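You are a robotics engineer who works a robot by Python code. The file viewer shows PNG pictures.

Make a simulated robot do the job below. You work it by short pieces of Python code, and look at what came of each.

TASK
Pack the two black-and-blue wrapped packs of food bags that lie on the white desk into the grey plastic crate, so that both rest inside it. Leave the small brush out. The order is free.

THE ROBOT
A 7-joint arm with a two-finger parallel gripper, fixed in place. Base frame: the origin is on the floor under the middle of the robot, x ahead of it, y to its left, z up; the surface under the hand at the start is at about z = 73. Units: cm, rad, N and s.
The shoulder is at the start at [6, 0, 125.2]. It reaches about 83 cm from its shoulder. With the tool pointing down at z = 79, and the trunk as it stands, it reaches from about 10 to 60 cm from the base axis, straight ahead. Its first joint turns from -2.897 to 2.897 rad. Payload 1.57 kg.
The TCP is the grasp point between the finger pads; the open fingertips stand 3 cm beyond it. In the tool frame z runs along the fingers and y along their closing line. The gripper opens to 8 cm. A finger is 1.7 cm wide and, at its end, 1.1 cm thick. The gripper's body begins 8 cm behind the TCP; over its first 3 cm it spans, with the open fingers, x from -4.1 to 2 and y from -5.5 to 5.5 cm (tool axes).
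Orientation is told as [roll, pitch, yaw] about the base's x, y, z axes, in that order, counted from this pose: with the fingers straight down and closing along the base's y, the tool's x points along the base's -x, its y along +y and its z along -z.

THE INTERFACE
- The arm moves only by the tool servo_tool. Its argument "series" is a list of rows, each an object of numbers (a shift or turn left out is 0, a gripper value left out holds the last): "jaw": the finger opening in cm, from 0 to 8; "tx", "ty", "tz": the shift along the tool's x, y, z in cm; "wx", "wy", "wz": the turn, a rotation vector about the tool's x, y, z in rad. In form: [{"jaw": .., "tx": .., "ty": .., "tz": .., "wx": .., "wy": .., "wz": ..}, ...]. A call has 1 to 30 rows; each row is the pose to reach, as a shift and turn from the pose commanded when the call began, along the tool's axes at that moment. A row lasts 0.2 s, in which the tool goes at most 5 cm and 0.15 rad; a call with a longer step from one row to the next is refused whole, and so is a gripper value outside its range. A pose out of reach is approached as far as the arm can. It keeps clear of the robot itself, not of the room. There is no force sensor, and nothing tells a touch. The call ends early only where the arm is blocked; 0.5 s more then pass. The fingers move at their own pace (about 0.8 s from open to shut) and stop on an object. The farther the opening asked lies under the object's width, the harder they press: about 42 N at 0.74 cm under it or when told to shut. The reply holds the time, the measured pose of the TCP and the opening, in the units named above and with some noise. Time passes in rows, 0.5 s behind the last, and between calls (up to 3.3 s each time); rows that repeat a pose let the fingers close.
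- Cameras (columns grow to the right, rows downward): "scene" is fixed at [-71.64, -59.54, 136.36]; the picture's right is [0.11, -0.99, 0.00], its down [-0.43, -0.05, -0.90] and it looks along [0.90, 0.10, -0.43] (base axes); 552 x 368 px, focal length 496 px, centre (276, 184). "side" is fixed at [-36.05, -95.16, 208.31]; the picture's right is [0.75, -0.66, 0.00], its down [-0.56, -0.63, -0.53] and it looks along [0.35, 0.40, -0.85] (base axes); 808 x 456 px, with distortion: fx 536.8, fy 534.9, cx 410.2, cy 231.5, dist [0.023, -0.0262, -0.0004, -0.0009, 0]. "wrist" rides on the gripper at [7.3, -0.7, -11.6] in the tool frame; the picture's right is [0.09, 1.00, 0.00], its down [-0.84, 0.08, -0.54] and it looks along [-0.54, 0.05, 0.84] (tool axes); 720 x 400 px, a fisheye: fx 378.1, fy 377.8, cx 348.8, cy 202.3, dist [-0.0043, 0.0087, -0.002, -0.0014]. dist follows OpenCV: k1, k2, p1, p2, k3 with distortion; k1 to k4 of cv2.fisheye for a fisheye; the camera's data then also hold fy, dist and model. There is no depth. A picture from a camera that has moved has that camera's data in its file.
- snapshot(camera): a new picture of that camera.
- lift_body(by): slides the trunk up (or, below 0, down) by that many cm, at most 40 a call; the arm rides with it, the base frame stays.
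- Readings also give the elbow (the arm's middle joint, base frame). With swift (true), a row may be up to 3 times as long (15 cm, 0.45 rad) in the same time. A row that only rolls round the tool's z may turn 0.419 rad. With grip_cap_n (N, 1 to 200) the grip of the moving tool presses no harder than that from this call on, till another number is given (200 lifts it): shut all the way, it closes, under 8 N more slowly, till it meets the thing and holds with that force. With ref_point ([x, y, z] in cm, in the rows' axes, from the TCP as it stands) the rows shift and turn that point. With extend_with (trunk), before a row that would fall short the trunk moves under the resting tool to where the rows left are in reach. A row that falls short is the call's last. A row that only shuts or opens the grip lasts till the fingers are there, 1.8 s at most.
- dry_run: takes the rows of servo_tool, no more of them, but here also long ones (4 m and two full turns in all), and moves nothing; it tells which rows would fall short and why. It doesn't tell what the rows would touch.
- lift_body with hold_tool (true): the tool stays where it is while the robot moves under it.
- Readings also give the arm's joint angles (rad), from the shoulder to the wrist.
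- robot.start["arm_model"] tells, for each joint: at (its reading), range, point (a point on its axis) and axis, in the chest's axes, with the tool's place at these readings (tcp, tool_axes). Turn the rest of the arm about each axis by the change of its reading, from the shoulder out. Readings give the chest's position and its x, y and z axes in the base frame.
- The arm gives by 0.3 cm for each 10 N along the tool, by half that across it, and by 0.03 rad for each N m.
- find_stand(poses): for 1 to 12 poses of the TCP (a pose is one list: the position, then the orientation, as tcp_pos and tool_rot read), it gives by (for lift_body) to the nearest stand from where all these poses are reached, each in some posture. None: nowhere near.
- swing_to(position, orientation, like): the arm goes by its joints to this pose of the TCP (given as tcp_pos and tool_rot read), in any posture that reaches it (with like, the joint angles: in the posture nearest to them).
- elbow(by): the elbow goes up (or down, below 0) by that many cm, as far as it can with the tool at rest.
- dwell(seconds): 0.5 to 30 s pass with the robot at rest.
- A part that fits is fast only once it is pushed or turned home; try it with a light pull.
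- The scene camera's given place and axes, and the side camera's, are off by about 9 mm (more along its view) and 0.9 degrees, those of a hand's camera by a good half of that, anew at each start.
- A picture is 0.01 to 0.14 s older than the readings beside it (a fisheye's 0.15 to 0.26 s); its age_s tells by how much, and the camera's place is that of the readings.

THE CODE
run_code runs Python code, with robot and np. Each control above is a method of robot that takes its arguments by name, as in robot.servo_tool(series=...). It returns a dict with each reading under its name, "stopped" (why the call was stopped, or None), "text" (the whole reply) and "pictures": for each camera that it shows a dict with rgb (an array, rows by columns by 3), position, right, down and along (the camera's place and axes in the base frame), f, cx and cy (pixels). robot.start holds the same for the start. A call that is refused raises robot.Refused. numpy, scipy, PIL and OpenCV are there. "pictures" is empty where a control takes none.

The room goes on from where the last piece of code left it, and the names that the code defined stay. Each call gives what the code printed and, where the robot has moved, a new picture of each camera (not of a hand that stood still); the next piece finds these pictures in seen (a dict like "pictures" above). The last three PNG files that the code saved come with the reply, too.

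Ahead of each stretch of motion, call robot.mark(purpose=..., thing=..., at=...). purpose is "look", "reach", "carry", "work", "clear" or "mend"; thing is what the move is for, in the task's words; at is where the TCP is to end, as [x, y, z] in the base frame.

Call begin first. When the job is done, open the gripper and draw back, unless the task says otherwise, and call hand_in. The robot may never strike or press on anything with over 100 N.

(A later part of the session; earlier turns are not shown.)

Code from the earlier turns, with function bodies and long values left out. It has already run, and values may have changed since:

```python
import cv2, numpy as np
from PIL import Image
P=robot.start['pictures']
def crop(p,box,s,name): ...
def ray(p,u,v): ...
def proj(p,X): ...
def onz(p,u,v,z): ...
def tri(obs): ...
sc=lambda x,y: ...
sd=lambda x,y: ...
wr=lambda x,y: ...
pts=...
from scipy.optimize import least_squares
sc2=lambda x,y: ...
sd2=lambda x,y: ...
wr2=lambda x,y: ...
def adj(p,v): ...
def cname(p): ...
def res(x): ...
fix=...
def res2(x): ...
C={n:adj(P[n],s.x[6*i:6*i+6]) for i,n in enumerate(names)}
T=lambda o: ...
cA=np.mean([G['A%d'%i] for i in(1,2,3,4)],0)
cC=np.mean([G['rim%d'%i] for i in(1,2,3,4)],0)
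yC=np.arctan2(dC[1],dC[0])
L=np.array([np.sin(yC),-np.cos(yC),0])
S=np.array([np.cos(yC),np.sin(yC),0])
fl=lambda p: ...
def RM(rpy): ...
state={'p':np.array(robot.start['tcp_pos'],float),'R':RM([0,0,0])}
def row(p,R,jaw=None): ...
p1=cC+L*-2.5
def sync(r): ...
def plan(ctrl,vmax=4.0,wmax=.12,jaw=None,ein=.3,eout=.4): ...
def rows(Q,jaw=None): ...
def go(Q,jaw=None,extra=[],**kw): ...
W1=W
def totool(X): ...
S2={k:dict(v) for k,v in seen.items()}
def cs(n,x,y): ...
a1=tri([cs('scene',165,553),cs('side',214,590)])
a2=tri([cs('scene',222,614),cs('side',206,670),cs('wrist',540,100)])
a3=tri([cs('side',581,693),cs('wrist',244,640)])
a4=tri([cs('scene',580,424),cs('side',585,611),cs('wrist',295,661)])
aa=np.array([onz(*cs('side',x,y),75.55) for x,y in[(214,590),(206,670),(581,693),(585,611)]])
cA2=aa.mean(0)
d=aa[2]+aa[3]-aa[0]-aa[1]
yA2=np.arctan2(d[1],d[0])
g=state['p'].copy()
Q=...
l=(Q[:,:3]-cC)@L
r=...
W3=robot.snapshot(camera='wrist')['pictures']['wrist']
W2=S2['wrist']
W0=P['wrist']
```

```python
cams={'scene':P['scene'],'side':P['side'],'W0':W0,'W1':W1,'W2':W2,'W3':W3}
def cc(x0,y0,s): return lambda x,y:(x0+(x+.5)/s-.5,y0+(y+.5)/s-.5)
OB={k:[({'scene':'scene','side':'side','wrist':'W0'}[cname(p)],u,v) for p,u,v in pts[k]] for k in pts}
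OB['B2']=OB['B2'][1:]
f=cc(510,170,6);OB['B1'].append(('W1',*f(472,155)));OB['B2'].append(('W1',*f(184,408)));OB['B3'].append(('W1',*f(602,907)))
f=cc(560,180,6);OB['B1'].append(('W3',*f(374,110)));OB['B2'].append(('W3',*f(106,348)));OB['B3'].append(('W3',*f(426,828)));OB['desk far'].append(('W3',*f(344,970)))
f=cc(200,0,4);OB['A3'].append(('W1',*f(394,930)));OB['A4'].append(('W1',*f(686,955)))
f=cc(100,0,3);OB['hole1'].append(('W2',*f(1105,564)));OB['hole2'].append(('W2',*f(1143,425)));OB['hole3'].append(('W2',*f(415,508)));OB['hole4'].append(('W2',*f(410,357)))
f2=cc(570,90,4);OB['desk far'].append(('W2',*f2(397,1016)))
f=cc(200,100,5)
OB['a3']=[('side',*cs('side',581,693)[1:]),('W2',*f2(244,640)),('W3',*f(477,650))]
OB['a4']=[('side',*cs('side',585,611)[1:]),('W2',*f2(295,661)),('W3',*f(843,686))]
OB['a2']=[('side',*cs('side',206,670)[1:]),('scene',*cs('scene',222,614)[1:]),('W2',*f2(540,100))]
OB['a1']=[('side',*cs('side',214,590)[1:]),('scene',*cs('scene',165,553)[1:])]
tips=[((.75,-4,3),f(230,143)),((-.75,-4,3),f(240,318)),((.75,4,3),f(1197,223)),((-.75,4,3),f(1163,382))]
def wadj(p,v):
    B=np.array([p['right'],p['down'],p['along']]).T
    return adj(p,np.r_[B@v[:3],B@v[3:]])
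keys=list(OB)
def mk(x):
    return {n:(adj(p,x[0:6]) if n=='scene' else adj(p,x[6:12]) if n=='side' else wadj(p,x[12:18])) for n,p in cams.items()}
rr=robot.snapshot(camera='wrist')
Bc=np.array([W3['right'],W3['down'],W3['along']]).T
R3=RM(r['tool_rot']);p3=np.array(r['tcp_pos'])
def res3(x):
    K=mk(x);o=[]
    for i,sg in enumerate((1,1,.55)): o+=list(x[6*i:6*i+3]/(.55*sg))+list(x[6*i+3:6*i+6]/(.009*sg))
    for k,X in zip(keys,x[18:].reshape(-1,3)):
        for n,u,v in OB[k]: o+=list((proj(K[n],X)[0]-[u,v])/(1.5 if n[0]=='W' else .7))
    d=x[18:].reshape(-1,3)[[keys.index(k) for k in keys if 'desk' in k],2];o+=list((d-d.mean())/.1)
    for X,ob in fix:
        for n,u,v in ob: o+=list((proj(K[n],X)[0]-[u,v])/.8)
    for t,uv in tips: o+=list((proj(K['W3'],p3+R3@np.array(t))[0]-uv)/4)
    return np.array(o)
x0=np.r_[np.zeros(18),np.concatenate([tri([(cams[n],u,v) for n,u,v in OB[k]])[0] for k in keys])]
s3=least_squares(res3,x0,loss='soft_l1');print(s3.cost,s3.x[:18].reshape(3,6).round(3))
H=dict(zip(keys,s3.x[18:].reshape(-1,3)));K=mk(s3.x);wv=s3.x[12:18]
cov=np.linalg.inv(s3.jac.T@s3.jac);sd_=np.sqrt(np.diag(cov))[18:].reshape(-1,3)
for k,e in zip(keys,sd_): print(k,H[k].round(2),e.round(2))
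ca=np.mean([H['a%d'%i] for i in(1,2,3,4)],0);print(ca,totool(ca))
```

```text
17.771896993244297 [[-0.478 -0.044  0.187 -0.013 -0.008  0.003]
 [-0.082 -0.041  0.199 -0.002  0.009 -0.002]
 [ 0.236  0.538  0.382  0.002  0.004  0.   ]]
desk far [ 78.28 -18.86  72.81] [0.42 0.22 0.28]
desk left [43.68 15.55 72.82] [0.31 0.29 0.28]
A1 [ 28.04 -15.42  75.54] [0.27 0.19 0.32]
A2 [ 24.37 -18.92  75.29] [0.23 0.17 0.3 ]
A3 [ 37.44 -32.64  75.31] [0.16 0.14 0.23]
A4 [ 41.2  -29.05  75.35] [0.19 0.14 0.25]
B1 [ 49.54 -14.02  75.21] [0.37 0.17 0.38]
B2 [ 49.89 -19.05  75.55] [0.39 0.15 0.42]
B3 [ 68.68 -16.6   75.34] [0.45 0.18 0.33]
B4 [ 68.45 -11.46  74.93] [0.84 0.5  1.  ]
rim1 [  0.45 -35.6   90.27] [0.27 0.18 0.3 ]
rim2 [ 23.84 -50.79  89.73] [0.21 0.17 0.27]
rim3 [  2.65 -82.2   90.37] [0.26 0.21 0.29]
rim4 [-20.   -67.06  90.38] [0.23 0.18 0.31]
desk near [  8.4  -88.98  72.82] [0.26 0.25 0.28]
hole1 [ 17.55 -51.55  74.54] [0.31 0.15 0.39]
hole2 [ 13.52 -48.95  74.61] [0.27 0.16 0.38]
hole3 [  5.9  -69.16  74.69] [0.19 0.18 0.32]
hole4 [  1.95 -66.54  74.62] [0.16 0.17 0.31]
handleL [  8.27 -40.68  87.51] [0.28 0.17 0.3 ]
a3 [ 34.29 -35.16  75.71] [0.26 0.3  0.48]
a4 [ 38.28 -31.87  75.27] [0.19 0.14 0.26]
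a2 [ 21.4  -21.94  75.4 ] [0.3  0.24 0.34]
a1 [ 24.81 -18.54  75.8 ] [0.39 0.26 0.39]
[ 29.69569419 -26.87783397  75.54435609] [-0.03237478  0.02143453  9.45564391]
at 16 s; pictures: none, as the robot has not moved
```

```python
g=np.array([ca[0],ca[1],76.4])
Q=plan([[*g,yA2]],vmax=2.5)
last=rows(Q)[-1]
r=go(Q,8,extra=[dict(last,jaw=8),dict(last,jaw=0)])
Wg=robot.snapshot(camera='wrist')['pictures']['wrist']
if r['stopped'] is None and 4.2<r['finger_gap']<5.4:
    robot.mark(purpose='carry',thing='nearer pack of food bags',at=fl([*p1[:2],78.3]))
    Q=plan([[g[0],g[1],81,yA2]],vmax=2)
    r=go(Q,0)
    Wl=robot.snapshot(camera='wrist')['pictures']['wrist']
    Image.fromarray(np.hstack([Wg['rgb'][:,180:520],Wl['rgb'][:,180:520]])).resize((1360,800)).save('a.png')
```

```text
t: 18.7
tcp_pos: [29.76, -26.88, 76.41]
tool_rot: [-0.001, -0.004, -0.803]
finger_gap: 4.96
joint angles: [-0.162, 1.368, 1.897, 1.958, 1.892, 1.354, 2.079]
elbow: [35.02, 1.89, 106.5]
joints allow a turn about the tool's z of: [0.873, -5.411]
trunk travel left (down, up): [-50.7, 48.3]
chest position: [0.06, -0.05, 113.31]
chest axes: [[1.0, 0.0, 0.0], [0.0, 1.0, 0.0], [0.0, 0.0, 1.0]]
t: 20.0
tcp_pos: [29.75, -26.94, 80.88]
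tool_rot: [-0.001, -0.004, -0.803]
finger_gap: 4.96
joint angles: [-0.176, 1.429, 1.796, 2.019, 1.801, 1.431, 2.068]
elbow: [35.58, 2.31, 108.43]
joints allow a turn about the tool's z of: [0.873, -5.236]
trunk travel left (down, up): [-50.7, 48.3]
chest position: [0.06, 0.07, 113.15]
chest axes: [[1.0, 0.0, -0.0001], [0.0, 1.0, 0.0001], [0.0001, -0.0001, 1.0]]
at 20 s; pictures: scene, wrist, side, a.png
```

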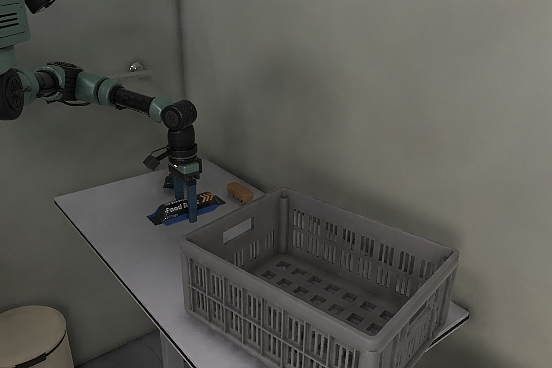

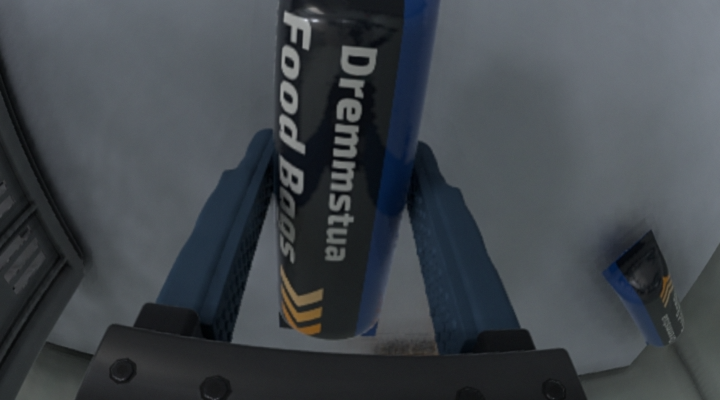

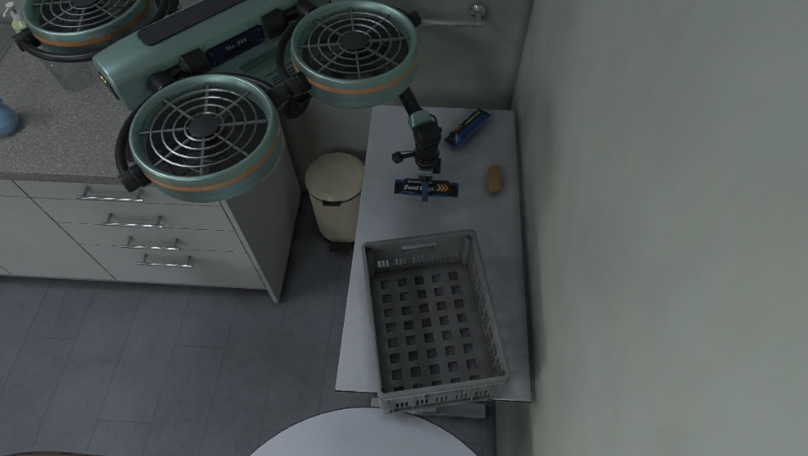

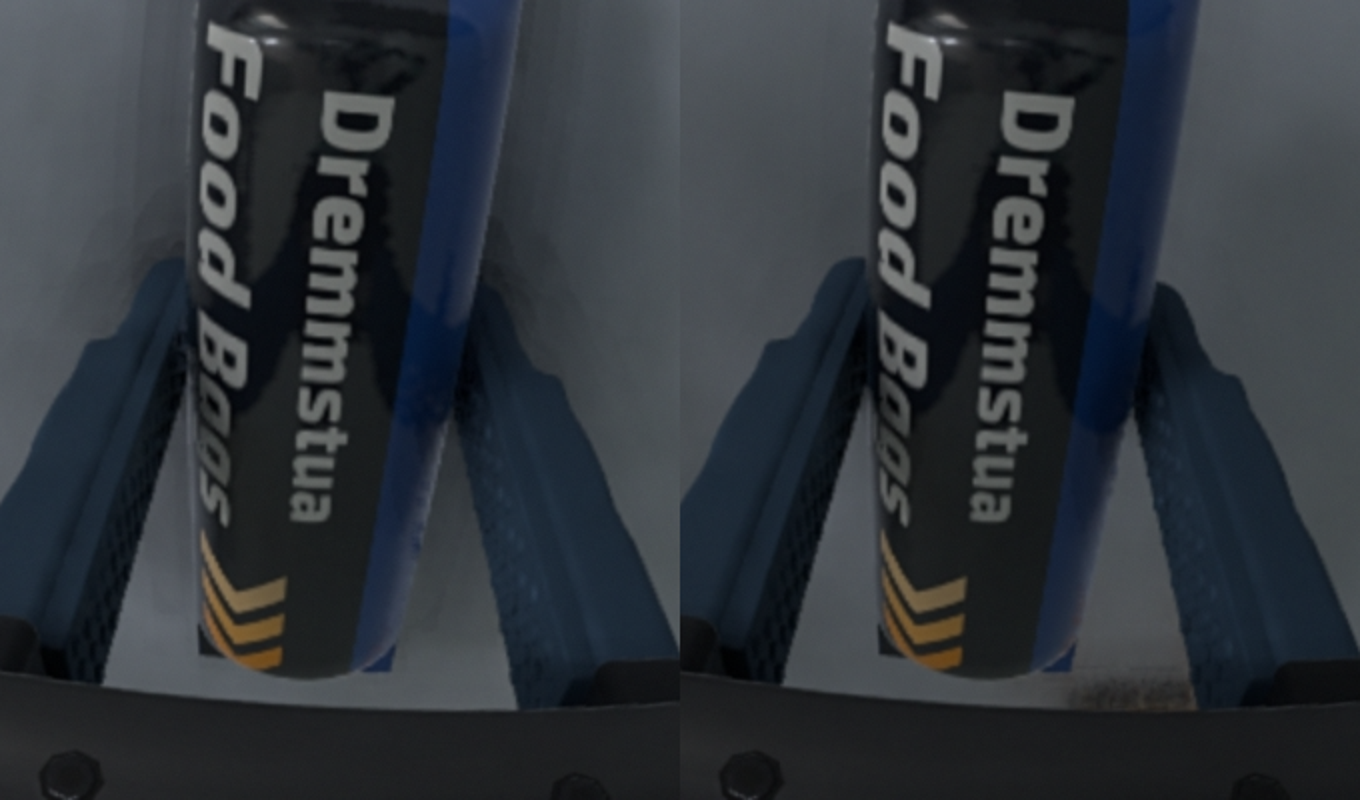

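```python
cC=np.mean([H['rim%d'%i] for i in(1,2,3,4)],0);p1=cC+L*-2.5;p2=cC+L*-10.6
g=state['p'].copy()
Q=plan([[g[0],g[1],90,yA2],[g[0]-2,g[1]-2,99,yA2],[*((g+p1)/2)[:2],99,(yA2+yC)/2],[*p1[:2],100,yC],[*p1[:2],90,yC],[*p1[:2],78.3,yC]],vmax=3.9,ein=.22,eout=.33)
l=(Q[:,:3]-cC)@L;print(len(Q));print(np.c_[Q,l].round(2))
d=robot.dry_run(series=rows(Q));print(d['text'])
if Q[(l>-26)&(l<-13),2].min()>96.5 and 'every row' in d['text']:
    r=go(Q,0)
```

```text
23
[[ 29.69 -26.88  81.96  -0.8  -42.12]
 [ 29.66 -26.91  83.67  -0.8  -42.08]
 [ 29.56 -27.02  86.14  -0.8  -41.93]
 [ 29.25 -27.33  89.35  -0.8  -41.5 ]
 [ 28.49 -28.15  92.98  -0.8  -40.4 ]
 [ 26.96 -29.82  96.04  -0.79 -38.16]
 [ 24.72 -32.34  97.85  -0.77 -34.83]
 [ 22.24 -35.15  98.66  -0.75 -31.12]
 [ 19.72 -38.03  98.99  -0.73 -27.32]
 [ 17.18 -40.92  99.12  -0.7  -23.52]
 [ 14.64 -43.8   99.23  -0.68 -19.71]
 [ 12.1  -46.69  99.28  -0.66 -15.91]
 [  9.56 -49.56  99.14  -0.64 -12.11]
 [  7.04 -52.39  98.5   -0.61  -8.36]
 [  4.82 -54.9   96.7   -0.6   -5.05]
 [  3.65 -56.22  93.34  -0.59  -3.3 ]
 [  3.27 -56.64  89.72  -0.58  -2.74]
 [  3.16 -56.77  86.55  -0.58  -2.57]
 [  3.12 -56.81  83.89  -0.58  -2.52]
 [  3.11 -56.82  81.73  -0.58  -2.5 ]
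 [  3.11 -56.82  80.08  -0.58  -2.5 ]
 [  3.11 -56.82  78.94  -0.58  -2.5 ]
 [  3.11 -56.82  78.3   -0.58  -2.5 ]]
every row is in reach
t: 25.0
tcp_pos: [3.05, -56.94, 78.37]
tool_rot: [0.001, -0.001, -0.58]
finger_gap: 4.96
joint angles: [1.262, 1.395, 1.716, 0.714, 1.583, 1.344, 1.73]
elbow: [12.07, -29.05, 107.6]
joints allow a turn about the tool's z of: [1.222, -4.712]
trunk travel left (down, up): [-50.7, 48.3]
chest position: [0.0, -0.02, 113.37]
chest axes: [[1.0, 0.0, 0.0], [0.0, 1.0, 0.0002], [0.0, -0.0002, 1.0]]
at 25 s; pictures: scene, wrist, side
```

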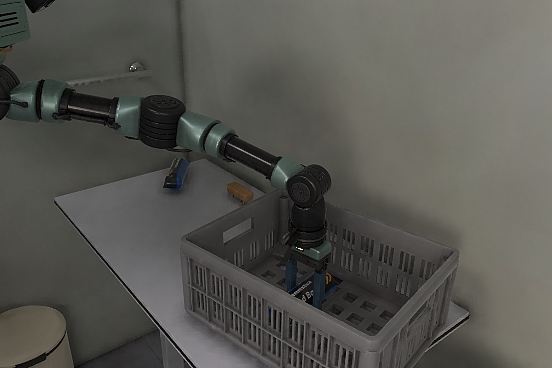

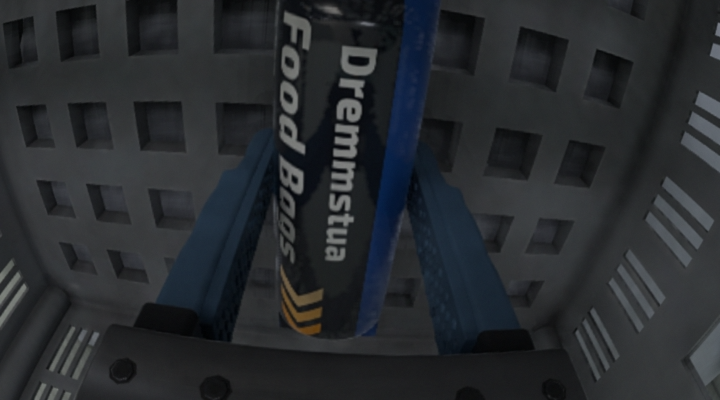

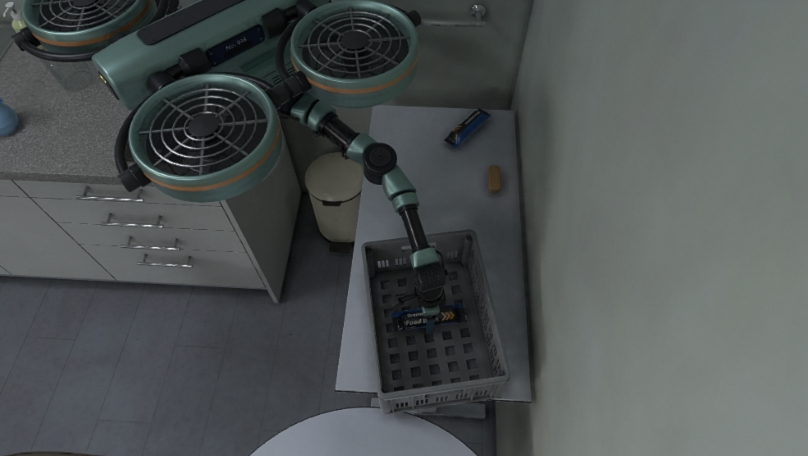

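```python
W4=seen['wrist'];A4=wadj(W4,wv);f=cc(100,0,3)
for a,b in[((262,191),(88,123)),((409,193),(160,126)),((1039,247),(508,153)),((1182,271),(579,163)),((271,352),(109,202)),((410,357),(172,207)),((1070,76),(539,58))]:
    print(tri([(K['W2'],*f(*a)),(A4,*b)]),tri([(W2,*f(*a)),(W4,*b)])[0][2])
print(np.abs(W4['rgb'][20:320,290:400].astype(int).mean(2)-Wl['rgb'][20:320,290:400].astype(int).mean(2)).mean())
crop(seen['scene'],(240,200,400,350),6,'a.png')
crop(W4,(0,0,720,400),2,'b.png')
```

```text
(array([ -4.33, -67.41,  74.73]), [0.03, 0.03]) 74.68
(array([ -1.93, -63.93,  74.64]), [0.02, 0.02]) 74.54
(array([  7.48, -49.91,  73.87]), [0.08, 0.08]) 73.94
(array([  9.68, -46.32,  74.25]), [0.01, 0.01]) 74.31
(array([ -0.3 , -70.22,  74.35]), [0.03, 0.03]) 74.34
(array([  1.97, -66.64,  74.4 ]), [0.02, 0.02]) 74.35
(array([  3.26, -47.3 ,  74.53]), [0.02, 0.02]) 74.68
8.357888888888889
at 25 s; pictures: a.png, b.png
```

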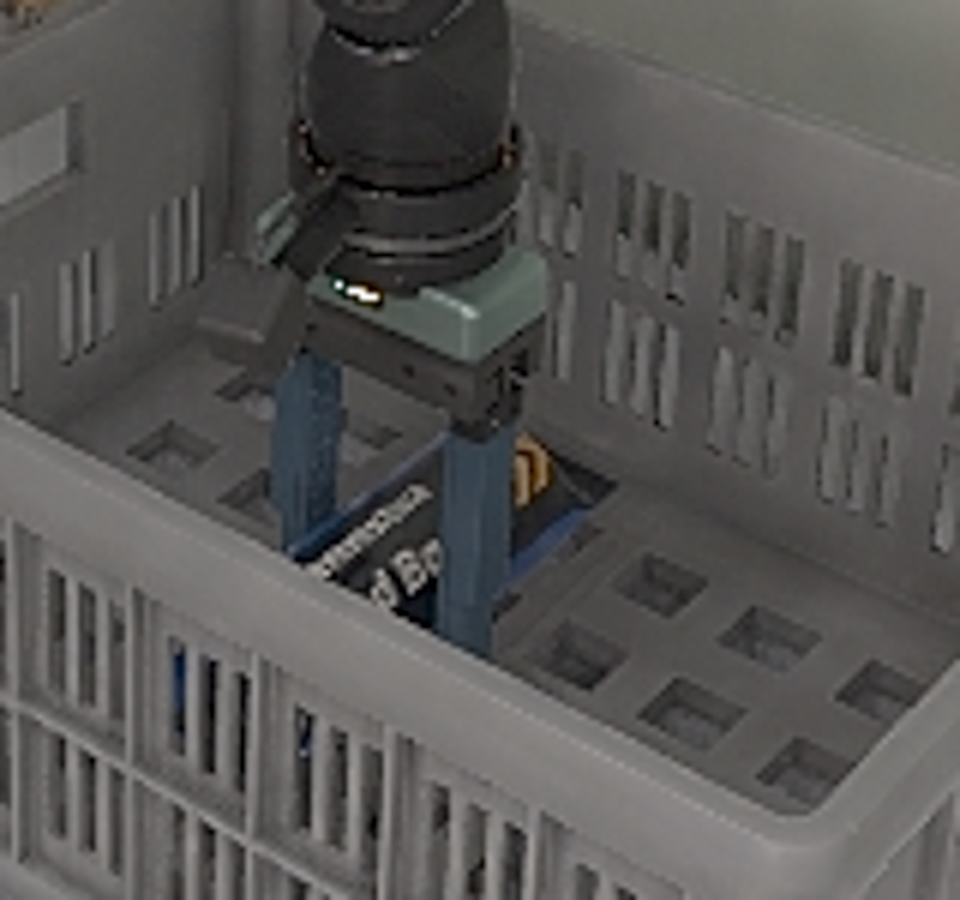

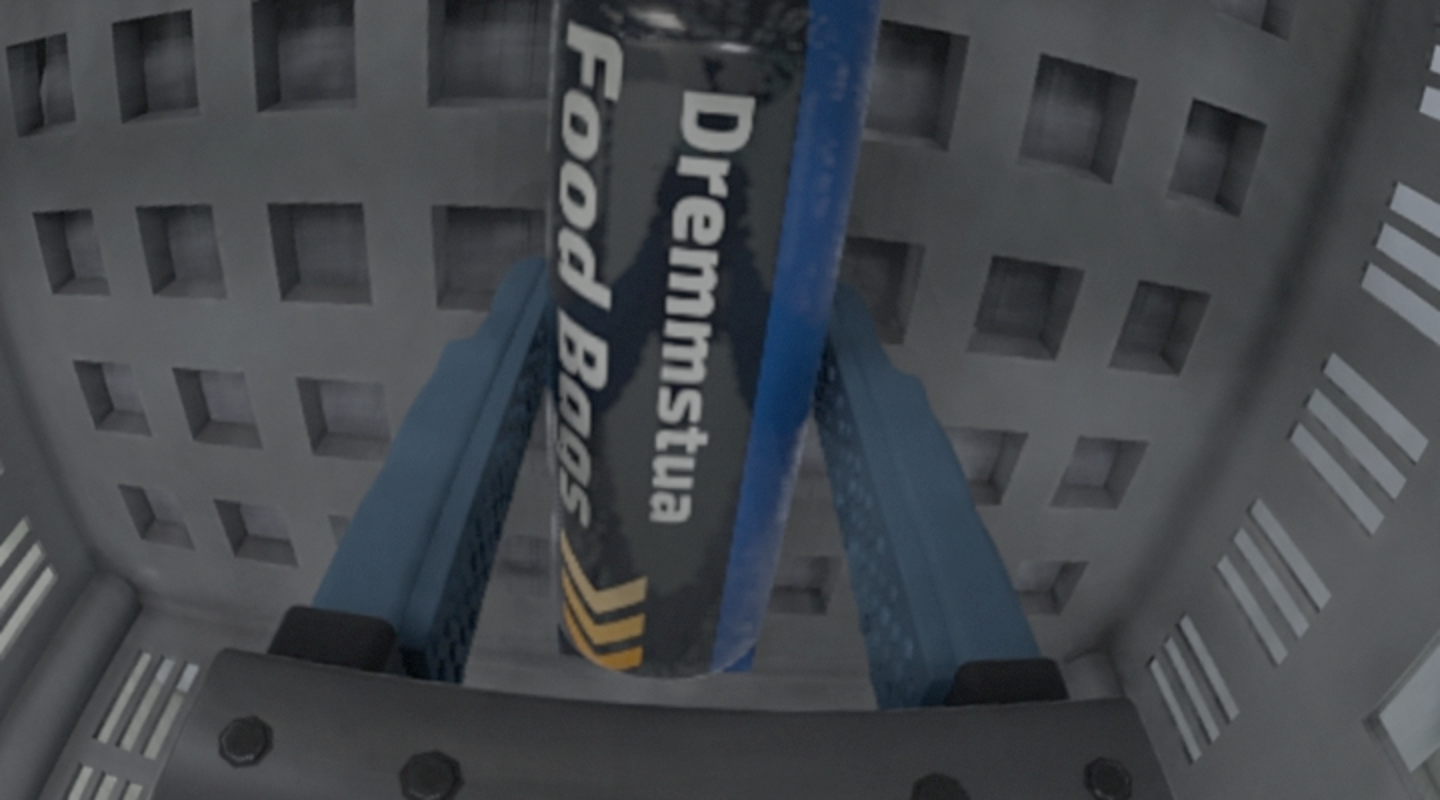

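```python
cB=np.mean([H['B%d'%i] for i in(1,2,3,4)],0);d=H['B3']+H['B4']-H['B1']-H['B2'];yB=np.arctan2(d[1],d[0])
Q=np.array([[*p1[:2],78.05,yC]]);last=rows(Q)[-1]
r=go(Q,0,extra=[dict(last,jaw=7.4)])
if r['finger_gap']>7:
    g=state['p'].copy()
    Q=plan([[*g[:2],88,yC],[*g[:2],99,yC],[*(g*.72+cB*.28)[:2],99,yC*.72+yB*.28],[*(g*.3+cB*.7)[:2],97,yC*.3+yB*.7],[*cB[:2],94,yB],[*cB[:2],85,yB]],vmax=4.4,ein=.2,eout=.27)
    l=(Q[:,:3]-cC)@L;print(len(Q));print(np.c_[Q,l].round(2))
    d=robot.dry_run(series=rows(Q));print(d['text'])
    if Q[(l>-26)&(l<-13),2].min()>95.5 and 'every row' in d['text']:
        robot.mark(purpose='reach',thing='farther pack of food bags',at=fl([*cB[:2],76.4]))
        r=go(Q,[7.4 if i<6 else 8 for i in range(len(Q))])
```

```text
t: 25.6
tcp_pos: [3.32, -56.97, 78.1]
tool_rot: [0.001, -0.003, -0.58]
finger_gap: 7.38
joint angles: [1.264, 1.391, 1.716, 0.707, 1.583, 1.34, 1.735]
elbow: [12.02, -29.21, 107.47]
joints allow a turn about the tool's z of: [1.222, -4.712]
trunk travel left (down, up): [-50.7, 48.3]
chest position: [0.0, -0.0, 113.37]
chest axes: [[1.0, 0.0, 0.0], [0.0, 1.0, 0.0], [0.0, 0.0, 1.0]]
26
[[  3.11 -56.82  79.11  -0.58  -2.5 ]
 [  3.11 -56.82  81.    -0.58  -2.5 ]
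 [  3.14 -56.81  83.71  -0.58  -2.53]
 [  3.24 -56.73  87.25  -0.58  -2.65]
 [  3.66 -56.42  91.44  -0.57  -3.14]
 [  5.03 -55.4   95.35  -0.56  -4.74]
 [  7.86 -53.3   97.71  -0.52  -8.05]
 [ 11.24 -50.8   98.59  -0.48 -12.  ]
 [ 14.69 -48.24  98.81  -0.43 -16.03]
 [ 18.15 -45.68  98.76  -0.39 -20.07]
 [ 21.6  -43.12  98.59  -0.35 -24.11]
 [ 25.05 -40.56  98.37  -0.3  -28.15]
 [ 28.5  -38.    98.1   -0.26 -32.18]
 [ 31.95 -35.44  97.8   -0.21 -36.21]
 [ 35.39 -32.89  97.45  -0.17 -40.24]
 [ 38.84 -30.34  97.06  -0.13 -44.26]
 [ 42.28 -27.79  96.63  -0.08 -48.28]
 [ 45.71 -25.24  96.13  -0.04 -52.3 ]
 [ 49.12 -22.71  95.47   0.   -56.29]
 [ 52.45 -20.24  94.43   0.05 -60.18]
 [ 55.26 -18.16  92.95   0.08 -63.46]
 [ 57.29 -16.65  91.03   0.11 -65.84]
 [ 58.47 -15.78  88.93   0.12 -67.22]
 [ 58.97 -15.41  87.07   0.13 -67.8 ]
 [ 59.12 -15.3   85.74   0.13 -67.97]
 [ 59.14 -15.28  85.     0.13 -68.  ]]
every row is in reach
t: 31.4
tcp_pos: [59.08, -15.14, 84.9]
tool_rot: [0.0, 0.002, 0.131]
finger_gap: 7.99
joint angles: [-0.222, 1.492, 1.651, 0.998, 1.593, 1.461, 2.231]
elbow: [35.69, 3.42, 110.88]
joints allow a turn about the tool's z of: [0.698, -5.236]
trunk travel left (down, up): [-50.7, 48.3]
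chest position: [0.0, -0.0, 113.41]
chest axes: [[1.0, 0.0, 0.0], [0.0, 1.0, 0.0], [0.0, 0.0, 1.0]]
at 31 s; pictures: scene, wrist, side
```

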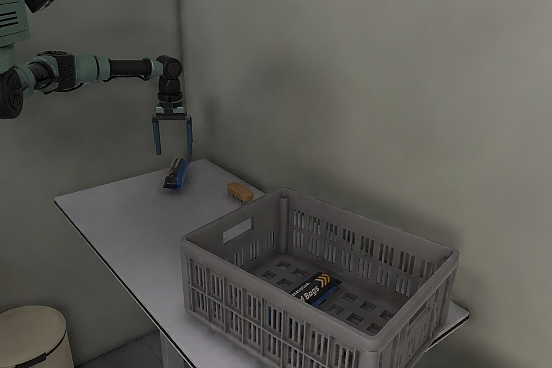

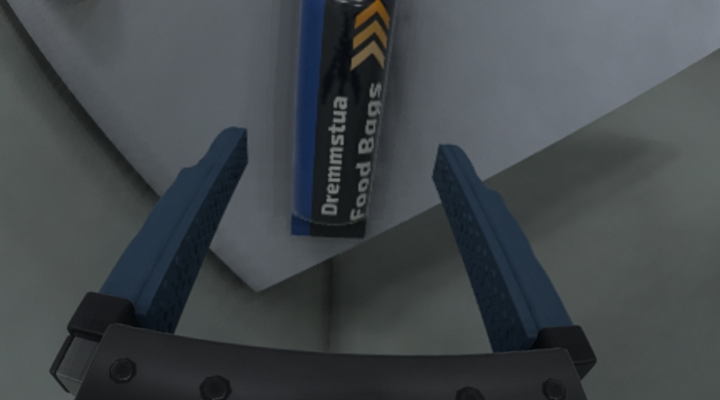

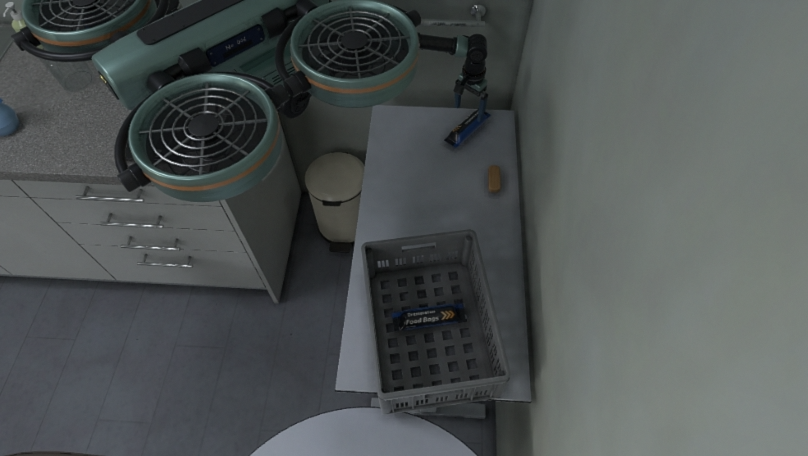

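```python
W5=seen['wrist'];A5=wadj(W5,wv)
for n,u,v,z in[('B3',290.5,235,75.3),('B4',364.5,237.5,75.3),('L',301,5,76),('R',396,5,76),('L',297,120,76),('R',383,120,76),('L',294,200,76),('R',371,200,76)]:
    print(n,totool(onz(A5,u,v,z)).round(2))
print('desk corner',tri([(A5,257,292),(K['scene'],*OB['desk far'][0][1:]),(K['side'],*OB['desk far'][1][1:])]))
for u,v in[(393,313),(394,327),(465,319),(463,305)]:
    X=onz(K['side'],u,v,77);print(((X-cC)@L).round(1),((X-cC)@S).round(1))
crop(seen['side'],(350,220,520,420),5,'a.png');crop(W5,(200,0,500,300),3,'b.png')
```

```text
B3 [-9.92 -2.86  9.7 ]
B4 [-9.66  2.4   9.7 ]
L [ 5.56 -2.61  9.  ]
R [6.01 2.31 9.  ]
L [-1.02 -2.5   9.  ]
R [-0.59  2.42  9.  ]
L [-6.49 -2.56  9.  ]
R [-6.05  2.38  9.  ]
desk corner (array([ 78.31, -18.93,  72.92]), [0.2, 0.17, 0.05])
-5.0 -8.8
-1.1 -9.1
-0.6 9.6
-4.6 9.8
at 31 s; pictures: a.png, b.png
```

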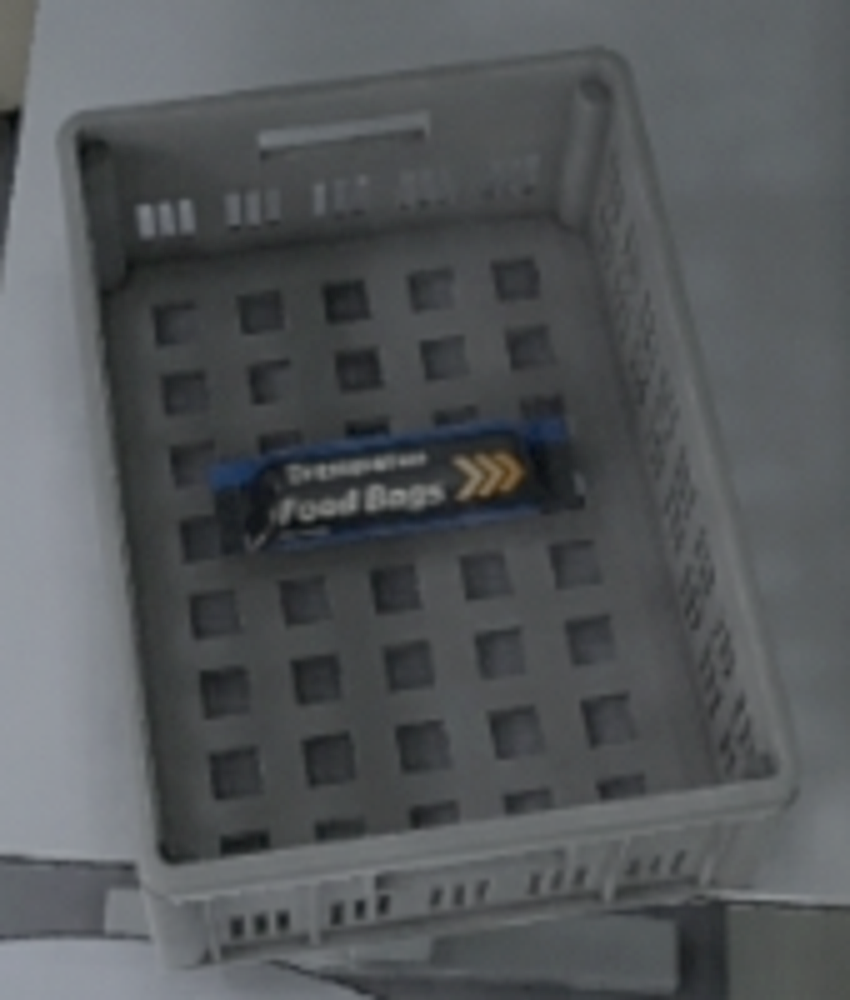

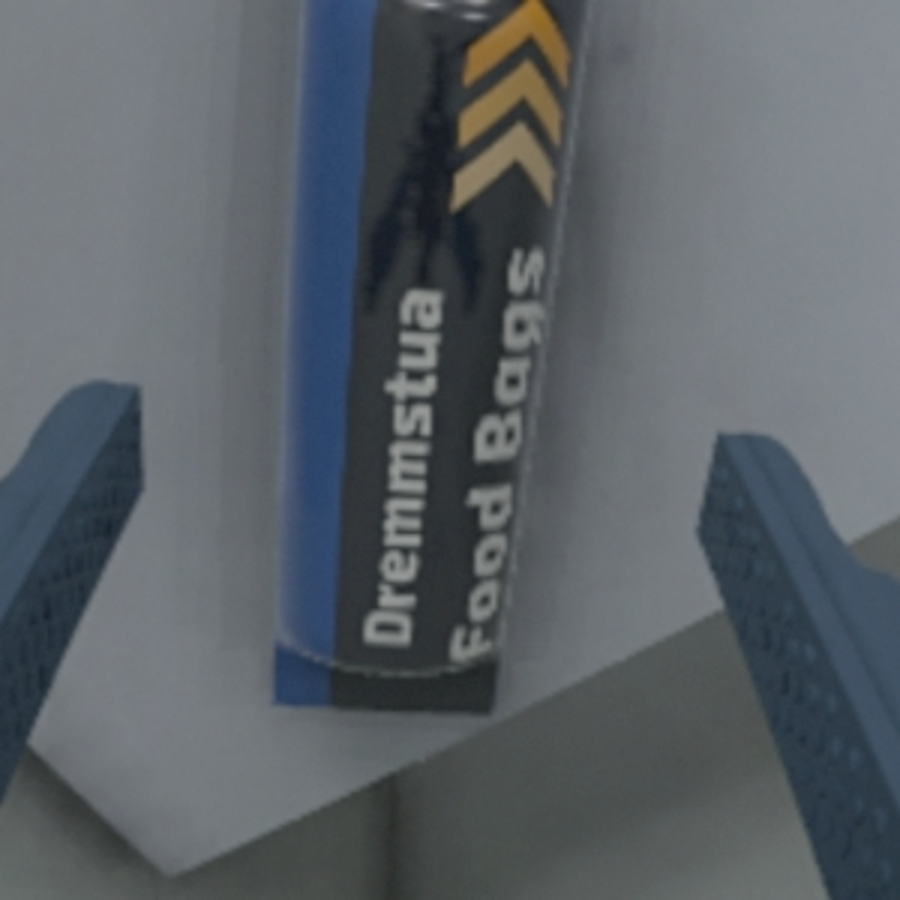

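```python
g=state['p']+state['R']@np.array([-.3,-.15,0]);g[2]=76.45
Q=plan([[*g,yB]],vmax=2.5)
last=rows(Q)[-1]
r=go(Q,8,extra=[dict(last,jaw=8),dict(last,jaw=0)])
Wg=robot.snapshot(camera='wrist')['pictures']['wrist']
```

```text
t: 33.7
tcp_pos: [59.49, -15.36, 76.35]
tool_rot: [0.0, 0.001, 0.131]
finger_gap: 4.95
joint angles: [-0.143, 1.351, 1.709, 0.822, 1.642, 1.321, 2.307]
elbow: [35.26, 1.3, 106.53]
joints allow a turn about the tool's z of: [0.698, -5.236]
trunk travel left (down, up): [-50.7, 48.3]
chest position: [0.0, -0.0, 113.41]
chest axes: [[1.0, 0.0, 0.0], [0.0, 1.0, 0.0], [0.0, 0.0, 1.0]]
at 34 s; pictures: scene, wrist, side
```

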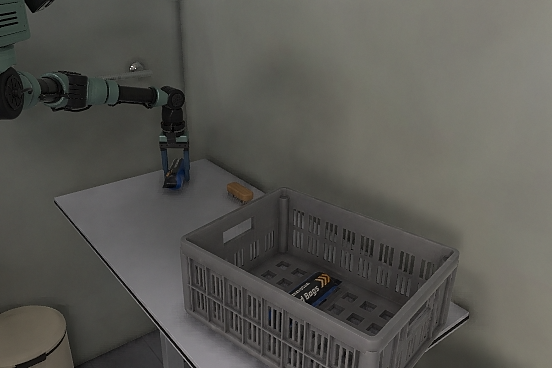

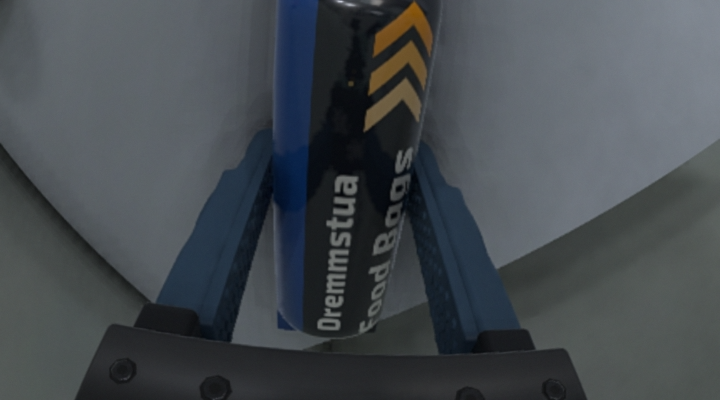

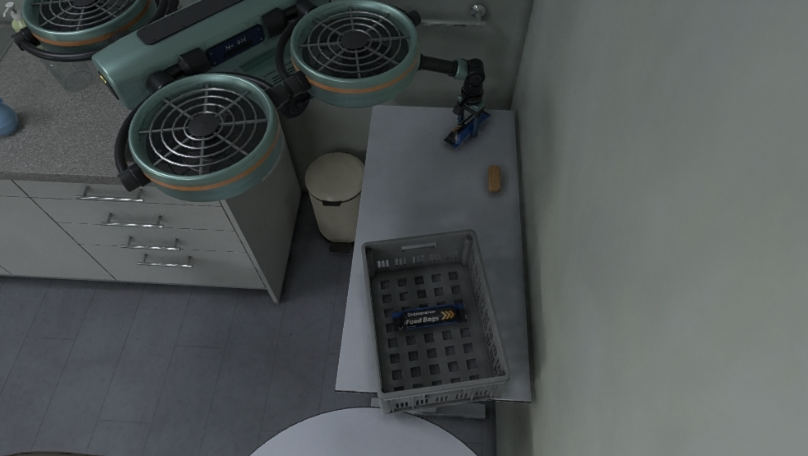

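```python
g=state['p'].copy();p2=cC+L*-10.7
m1=g*.75+p2*.25+[-1.5,1.5,0];m2=g*.35+p2*.65+[-1,1,0]
Q=plan([[g[0],g[1],86,yB],[*m1[:2],96,yB*.7+yC*.3],[*m2[:2],100,yB*.25+yC*.75],[*(p2+L*.3)[:2],101,yC],[*p2[:2],91,yC],[*p2[:2],78.15,yC]],vmax=4.1,ein=.2,eout=.3)
l=(Q[:,:3]-cC)@L;print(len(Q));print(np.c_[Q,l,(Q[:,:3]-cC)@S].round(2))
d=robot.dry_run(series=rows(Q));print(d['text'])
if len(Q)<=30 and Q[(l>-28)&(l<-13),2].min()>96.5 and 'every row' in d['text']:
    robot.mark(purpose='carry',thing='farther pack of food bags',at=fl([*p2[:2],78.15]))
    r=go(Q,0)
```

```text
28
[[ 59.43 -15.41  77.41   0.13 -68.06  24.28]
 [ 59.26 -15.49  79.08   0.13 -67.89  24.19]
 [ 58.73 -15.76  81.39   0.12 -67.38  23.89]
 [ 57.54 -16.36  84.19   0.1  -66.22  23.23]
 [ 55.45 -17.45  87.17   0.07 -64.16  22.08]
 [ 52.74 -18.89  89.74   0.03 -61.46  20.61]
 [ 49.73 -20.54  91.83  -0.01 -58.43  19.01]
 [ 46.58 -22.35  93.53  -0.06 -55.2   17.37]
 [ 43.37 -24.27  94.97  -0.11 -51.82  15.74]
 [ 40.14 -26.31  96.19  -0.16 -48.34  14.16]
 [ 36.89 -28.45  97.2   -0.21 -44.77  12.63]
 [ 33.65 -30.67  98.02  -0.26 -41.14  11.14]
 [ 30.42 -32.95  98.69  -0.31 -37.45   9.69]
 [ 27.2  -35.28  99.23  -0.35 -33.74   8.28]
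 [ 23.98 -37.64  99.66  -0.4  -29.99   6.89]
 [ 20.78 -40.04  99.99  -0.44 -26.23   5.53]
 [ 17.58 -42.45 100.13  -0.47 -22.46   4.18]
 [ 14.39 -44.88  99.9   -0.51 -18.68   2.85]
 [ 11.3  -47.23  98.95  -0.54 -15.01   1.57]
 [  8.91 -49.04  96.39  -0.57 -12.19   0.57]
 [  7.99 -49.73  92.65  -0.58 -11.11   0.17]
 [  7.72 -49.91  89.16  -0.58 -10.81   0.05]
 [  7.65 -49.96  86.13  -0.58 -10.72   0.02]
 [  7.62 -49.97  83.58  -0.58 -10.7    0.  ]
 [  7.62 -49.97  81.5   -0.58 -10.7    0.  ]
 [  7.62 -49.97  79.91  -0.58 -10.7    0.  ]
 [  7.62 -49.97  78.79  -0.58 -10.7    0.  ]
 [  7.62 -49.97  78.15  -0.58 -10.7    0.  ]]
every row is in reach
t: 39.9
tcp_pos: [7.83, -50.07, 78.07]
tool_rot: [-0.001, 0.001, -0.578]
finger_gap: 4.95
joint angles: [0.887, 1.435, 1.798, 1.288, 1.641, 1.314, 1.52]
elbow: [22.43, -24.78, 108.2]
joints allow a turn about the tool's z of: [1.396, -4.538]
trunk travel left (down, up): [-50.7, 48.3]
chest position: [-0.05, 0.01, 113.11]
chest axes: [[1.0, 0.0, -0.0001], [0.0, 1.0, 0.0002], [0.0001, -0.0002, 1.0]]
at 40 s; pictures: scene, wrist, side
```

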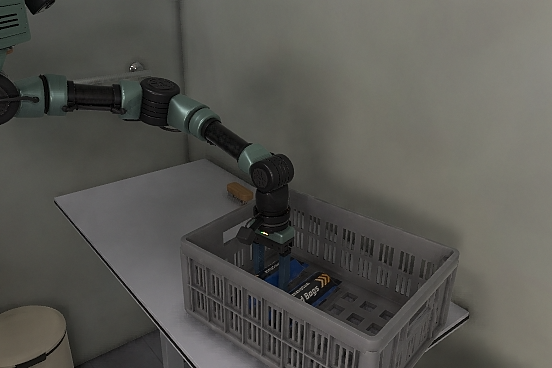

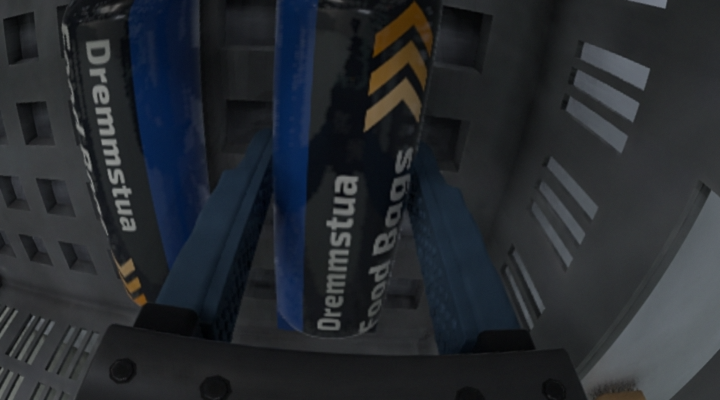

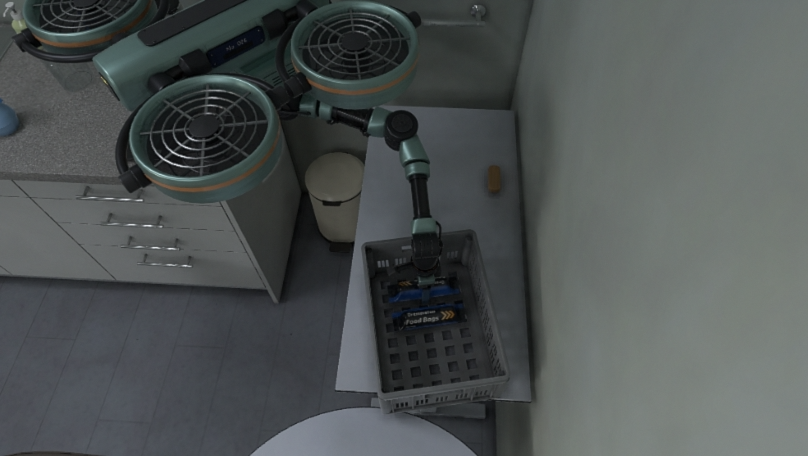

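```python
g=state['p'].copy()
robot.mark(purpose='clear',thing='farther pack of food bags',at=fl([g[0]+2,g[1]+4,104]))
Q=plan([[*g[:2],90,yC],[*g[:2],100,yC],[g[0]+2,g[1]+4,104,yC]],vmax=3.8,ein=.35,eout=.35)
print(Q.round(1))
Q=np.vstack([[*g,yC],Q])
r=go(Q,[6.5 if q[2]<85 else 8 for q in Q])
```

```text
[[  7.6 -50.   79.2  -0.6]
 [  7.6 -50.   81.3  -0.6]
 [  7.6 -49.9  84.5  -0.6]
 [  7.7 -49.9  88.2  -0.6]
 [  7.8 -49.7  91.8  -0.6]
 [  8.  -49.3  95.5  -0.6]
 [  8.3 -48.6  99.   -0.6]
 [  8.8 -47.5 101.8  -0.6]
 [  9.3 -46.5 103.4  -0.6]
 [  9.6 -46.  104.   -0.6]]
t: 42.7
tcp_pos: [9.79, -45.91, 104.11]
tool_rot: [-0.007, -0.001, -0.578]
finger_gap: 7.96
joint angles: [0.705, 1.85, 1.45, 1.501, 1.3, 1.702, 1.477]
elbow: [25.91, -20.97, 121.59]
joints allow a turn about the tool's z of: [1.396, -1.745]
trunk travel left (down, up): [-50.7, 48.3]
chest position: [-0.05, 0.04, 113.11]
chest axes: [[1.0, 0.0, 0.0], [0.0, 1.0, -0.0001], [0.0, 0.0001, 1.0]]
at 43 s; pictures: scene, wrist, side
```

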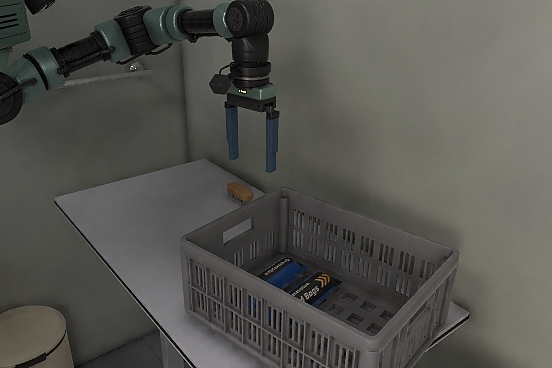

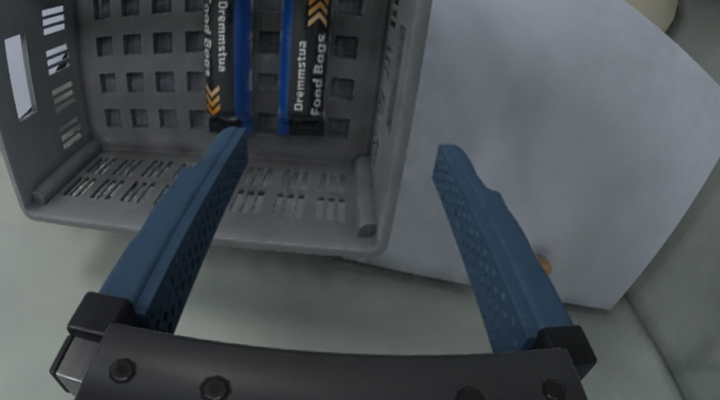

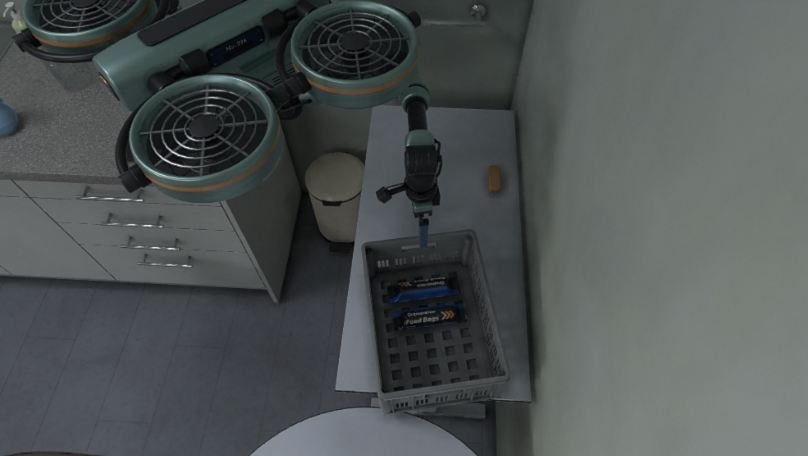

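```python
N={k:robot.snapshot(camera=k)['pictures'][k] for k in('side','scene')}
for k,b,s_,nm in[('side',(290,90,550,430),2,'a.png'),('scene',(150,150,490,368),2,'b.png')]:
    a=np.hstack([P[k]['rgb'][b[1]:b[3],b[0]:b[2]],N[k]['rgb'][b[1]:b[3],b[0]:b[2]]])
    Image.fromarray((255*(a/255)**.7).astype(np.uint8)).resize((a.shape[1]*s_,a.shape[0]*s_),Image.BICUBIC).save(nm)
```

```text
at 43 s; pictures: a.png, b.png
```

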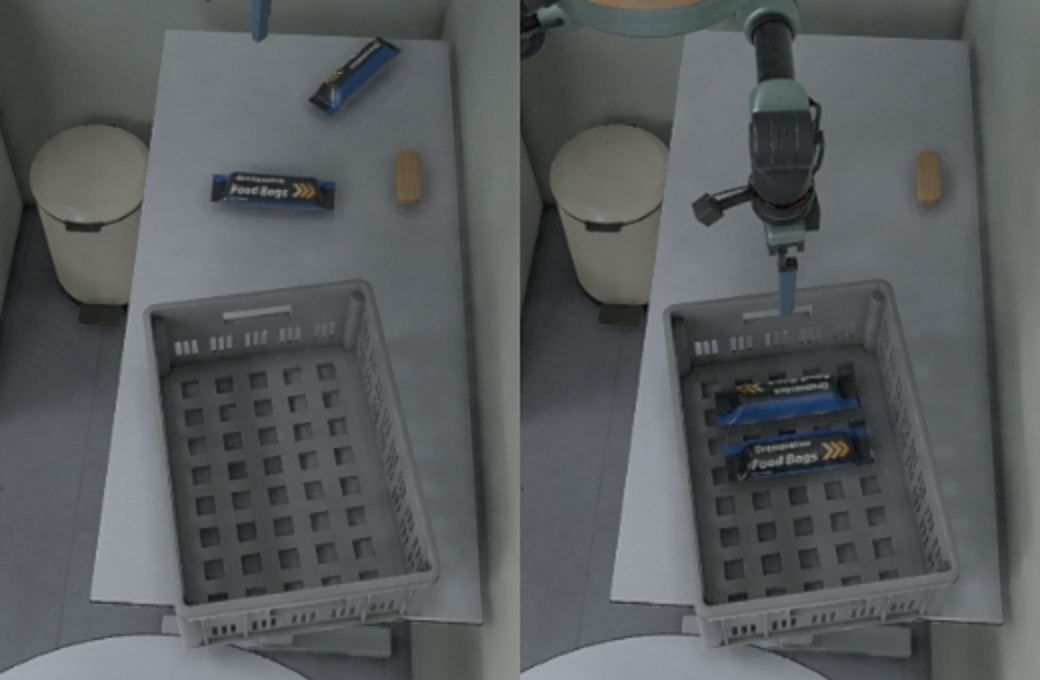

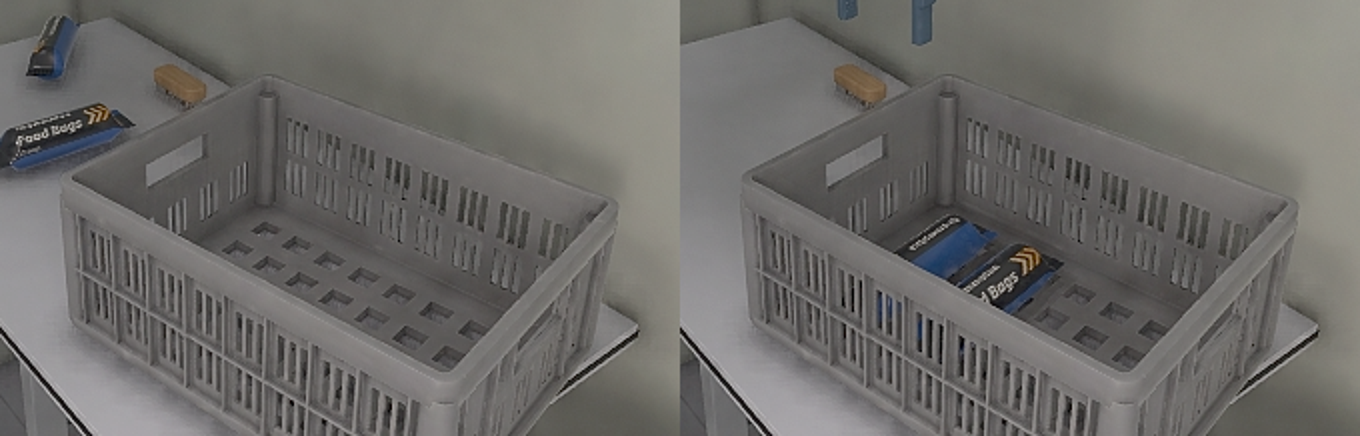

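Request:
hand_in()

```text
Handed in.
```

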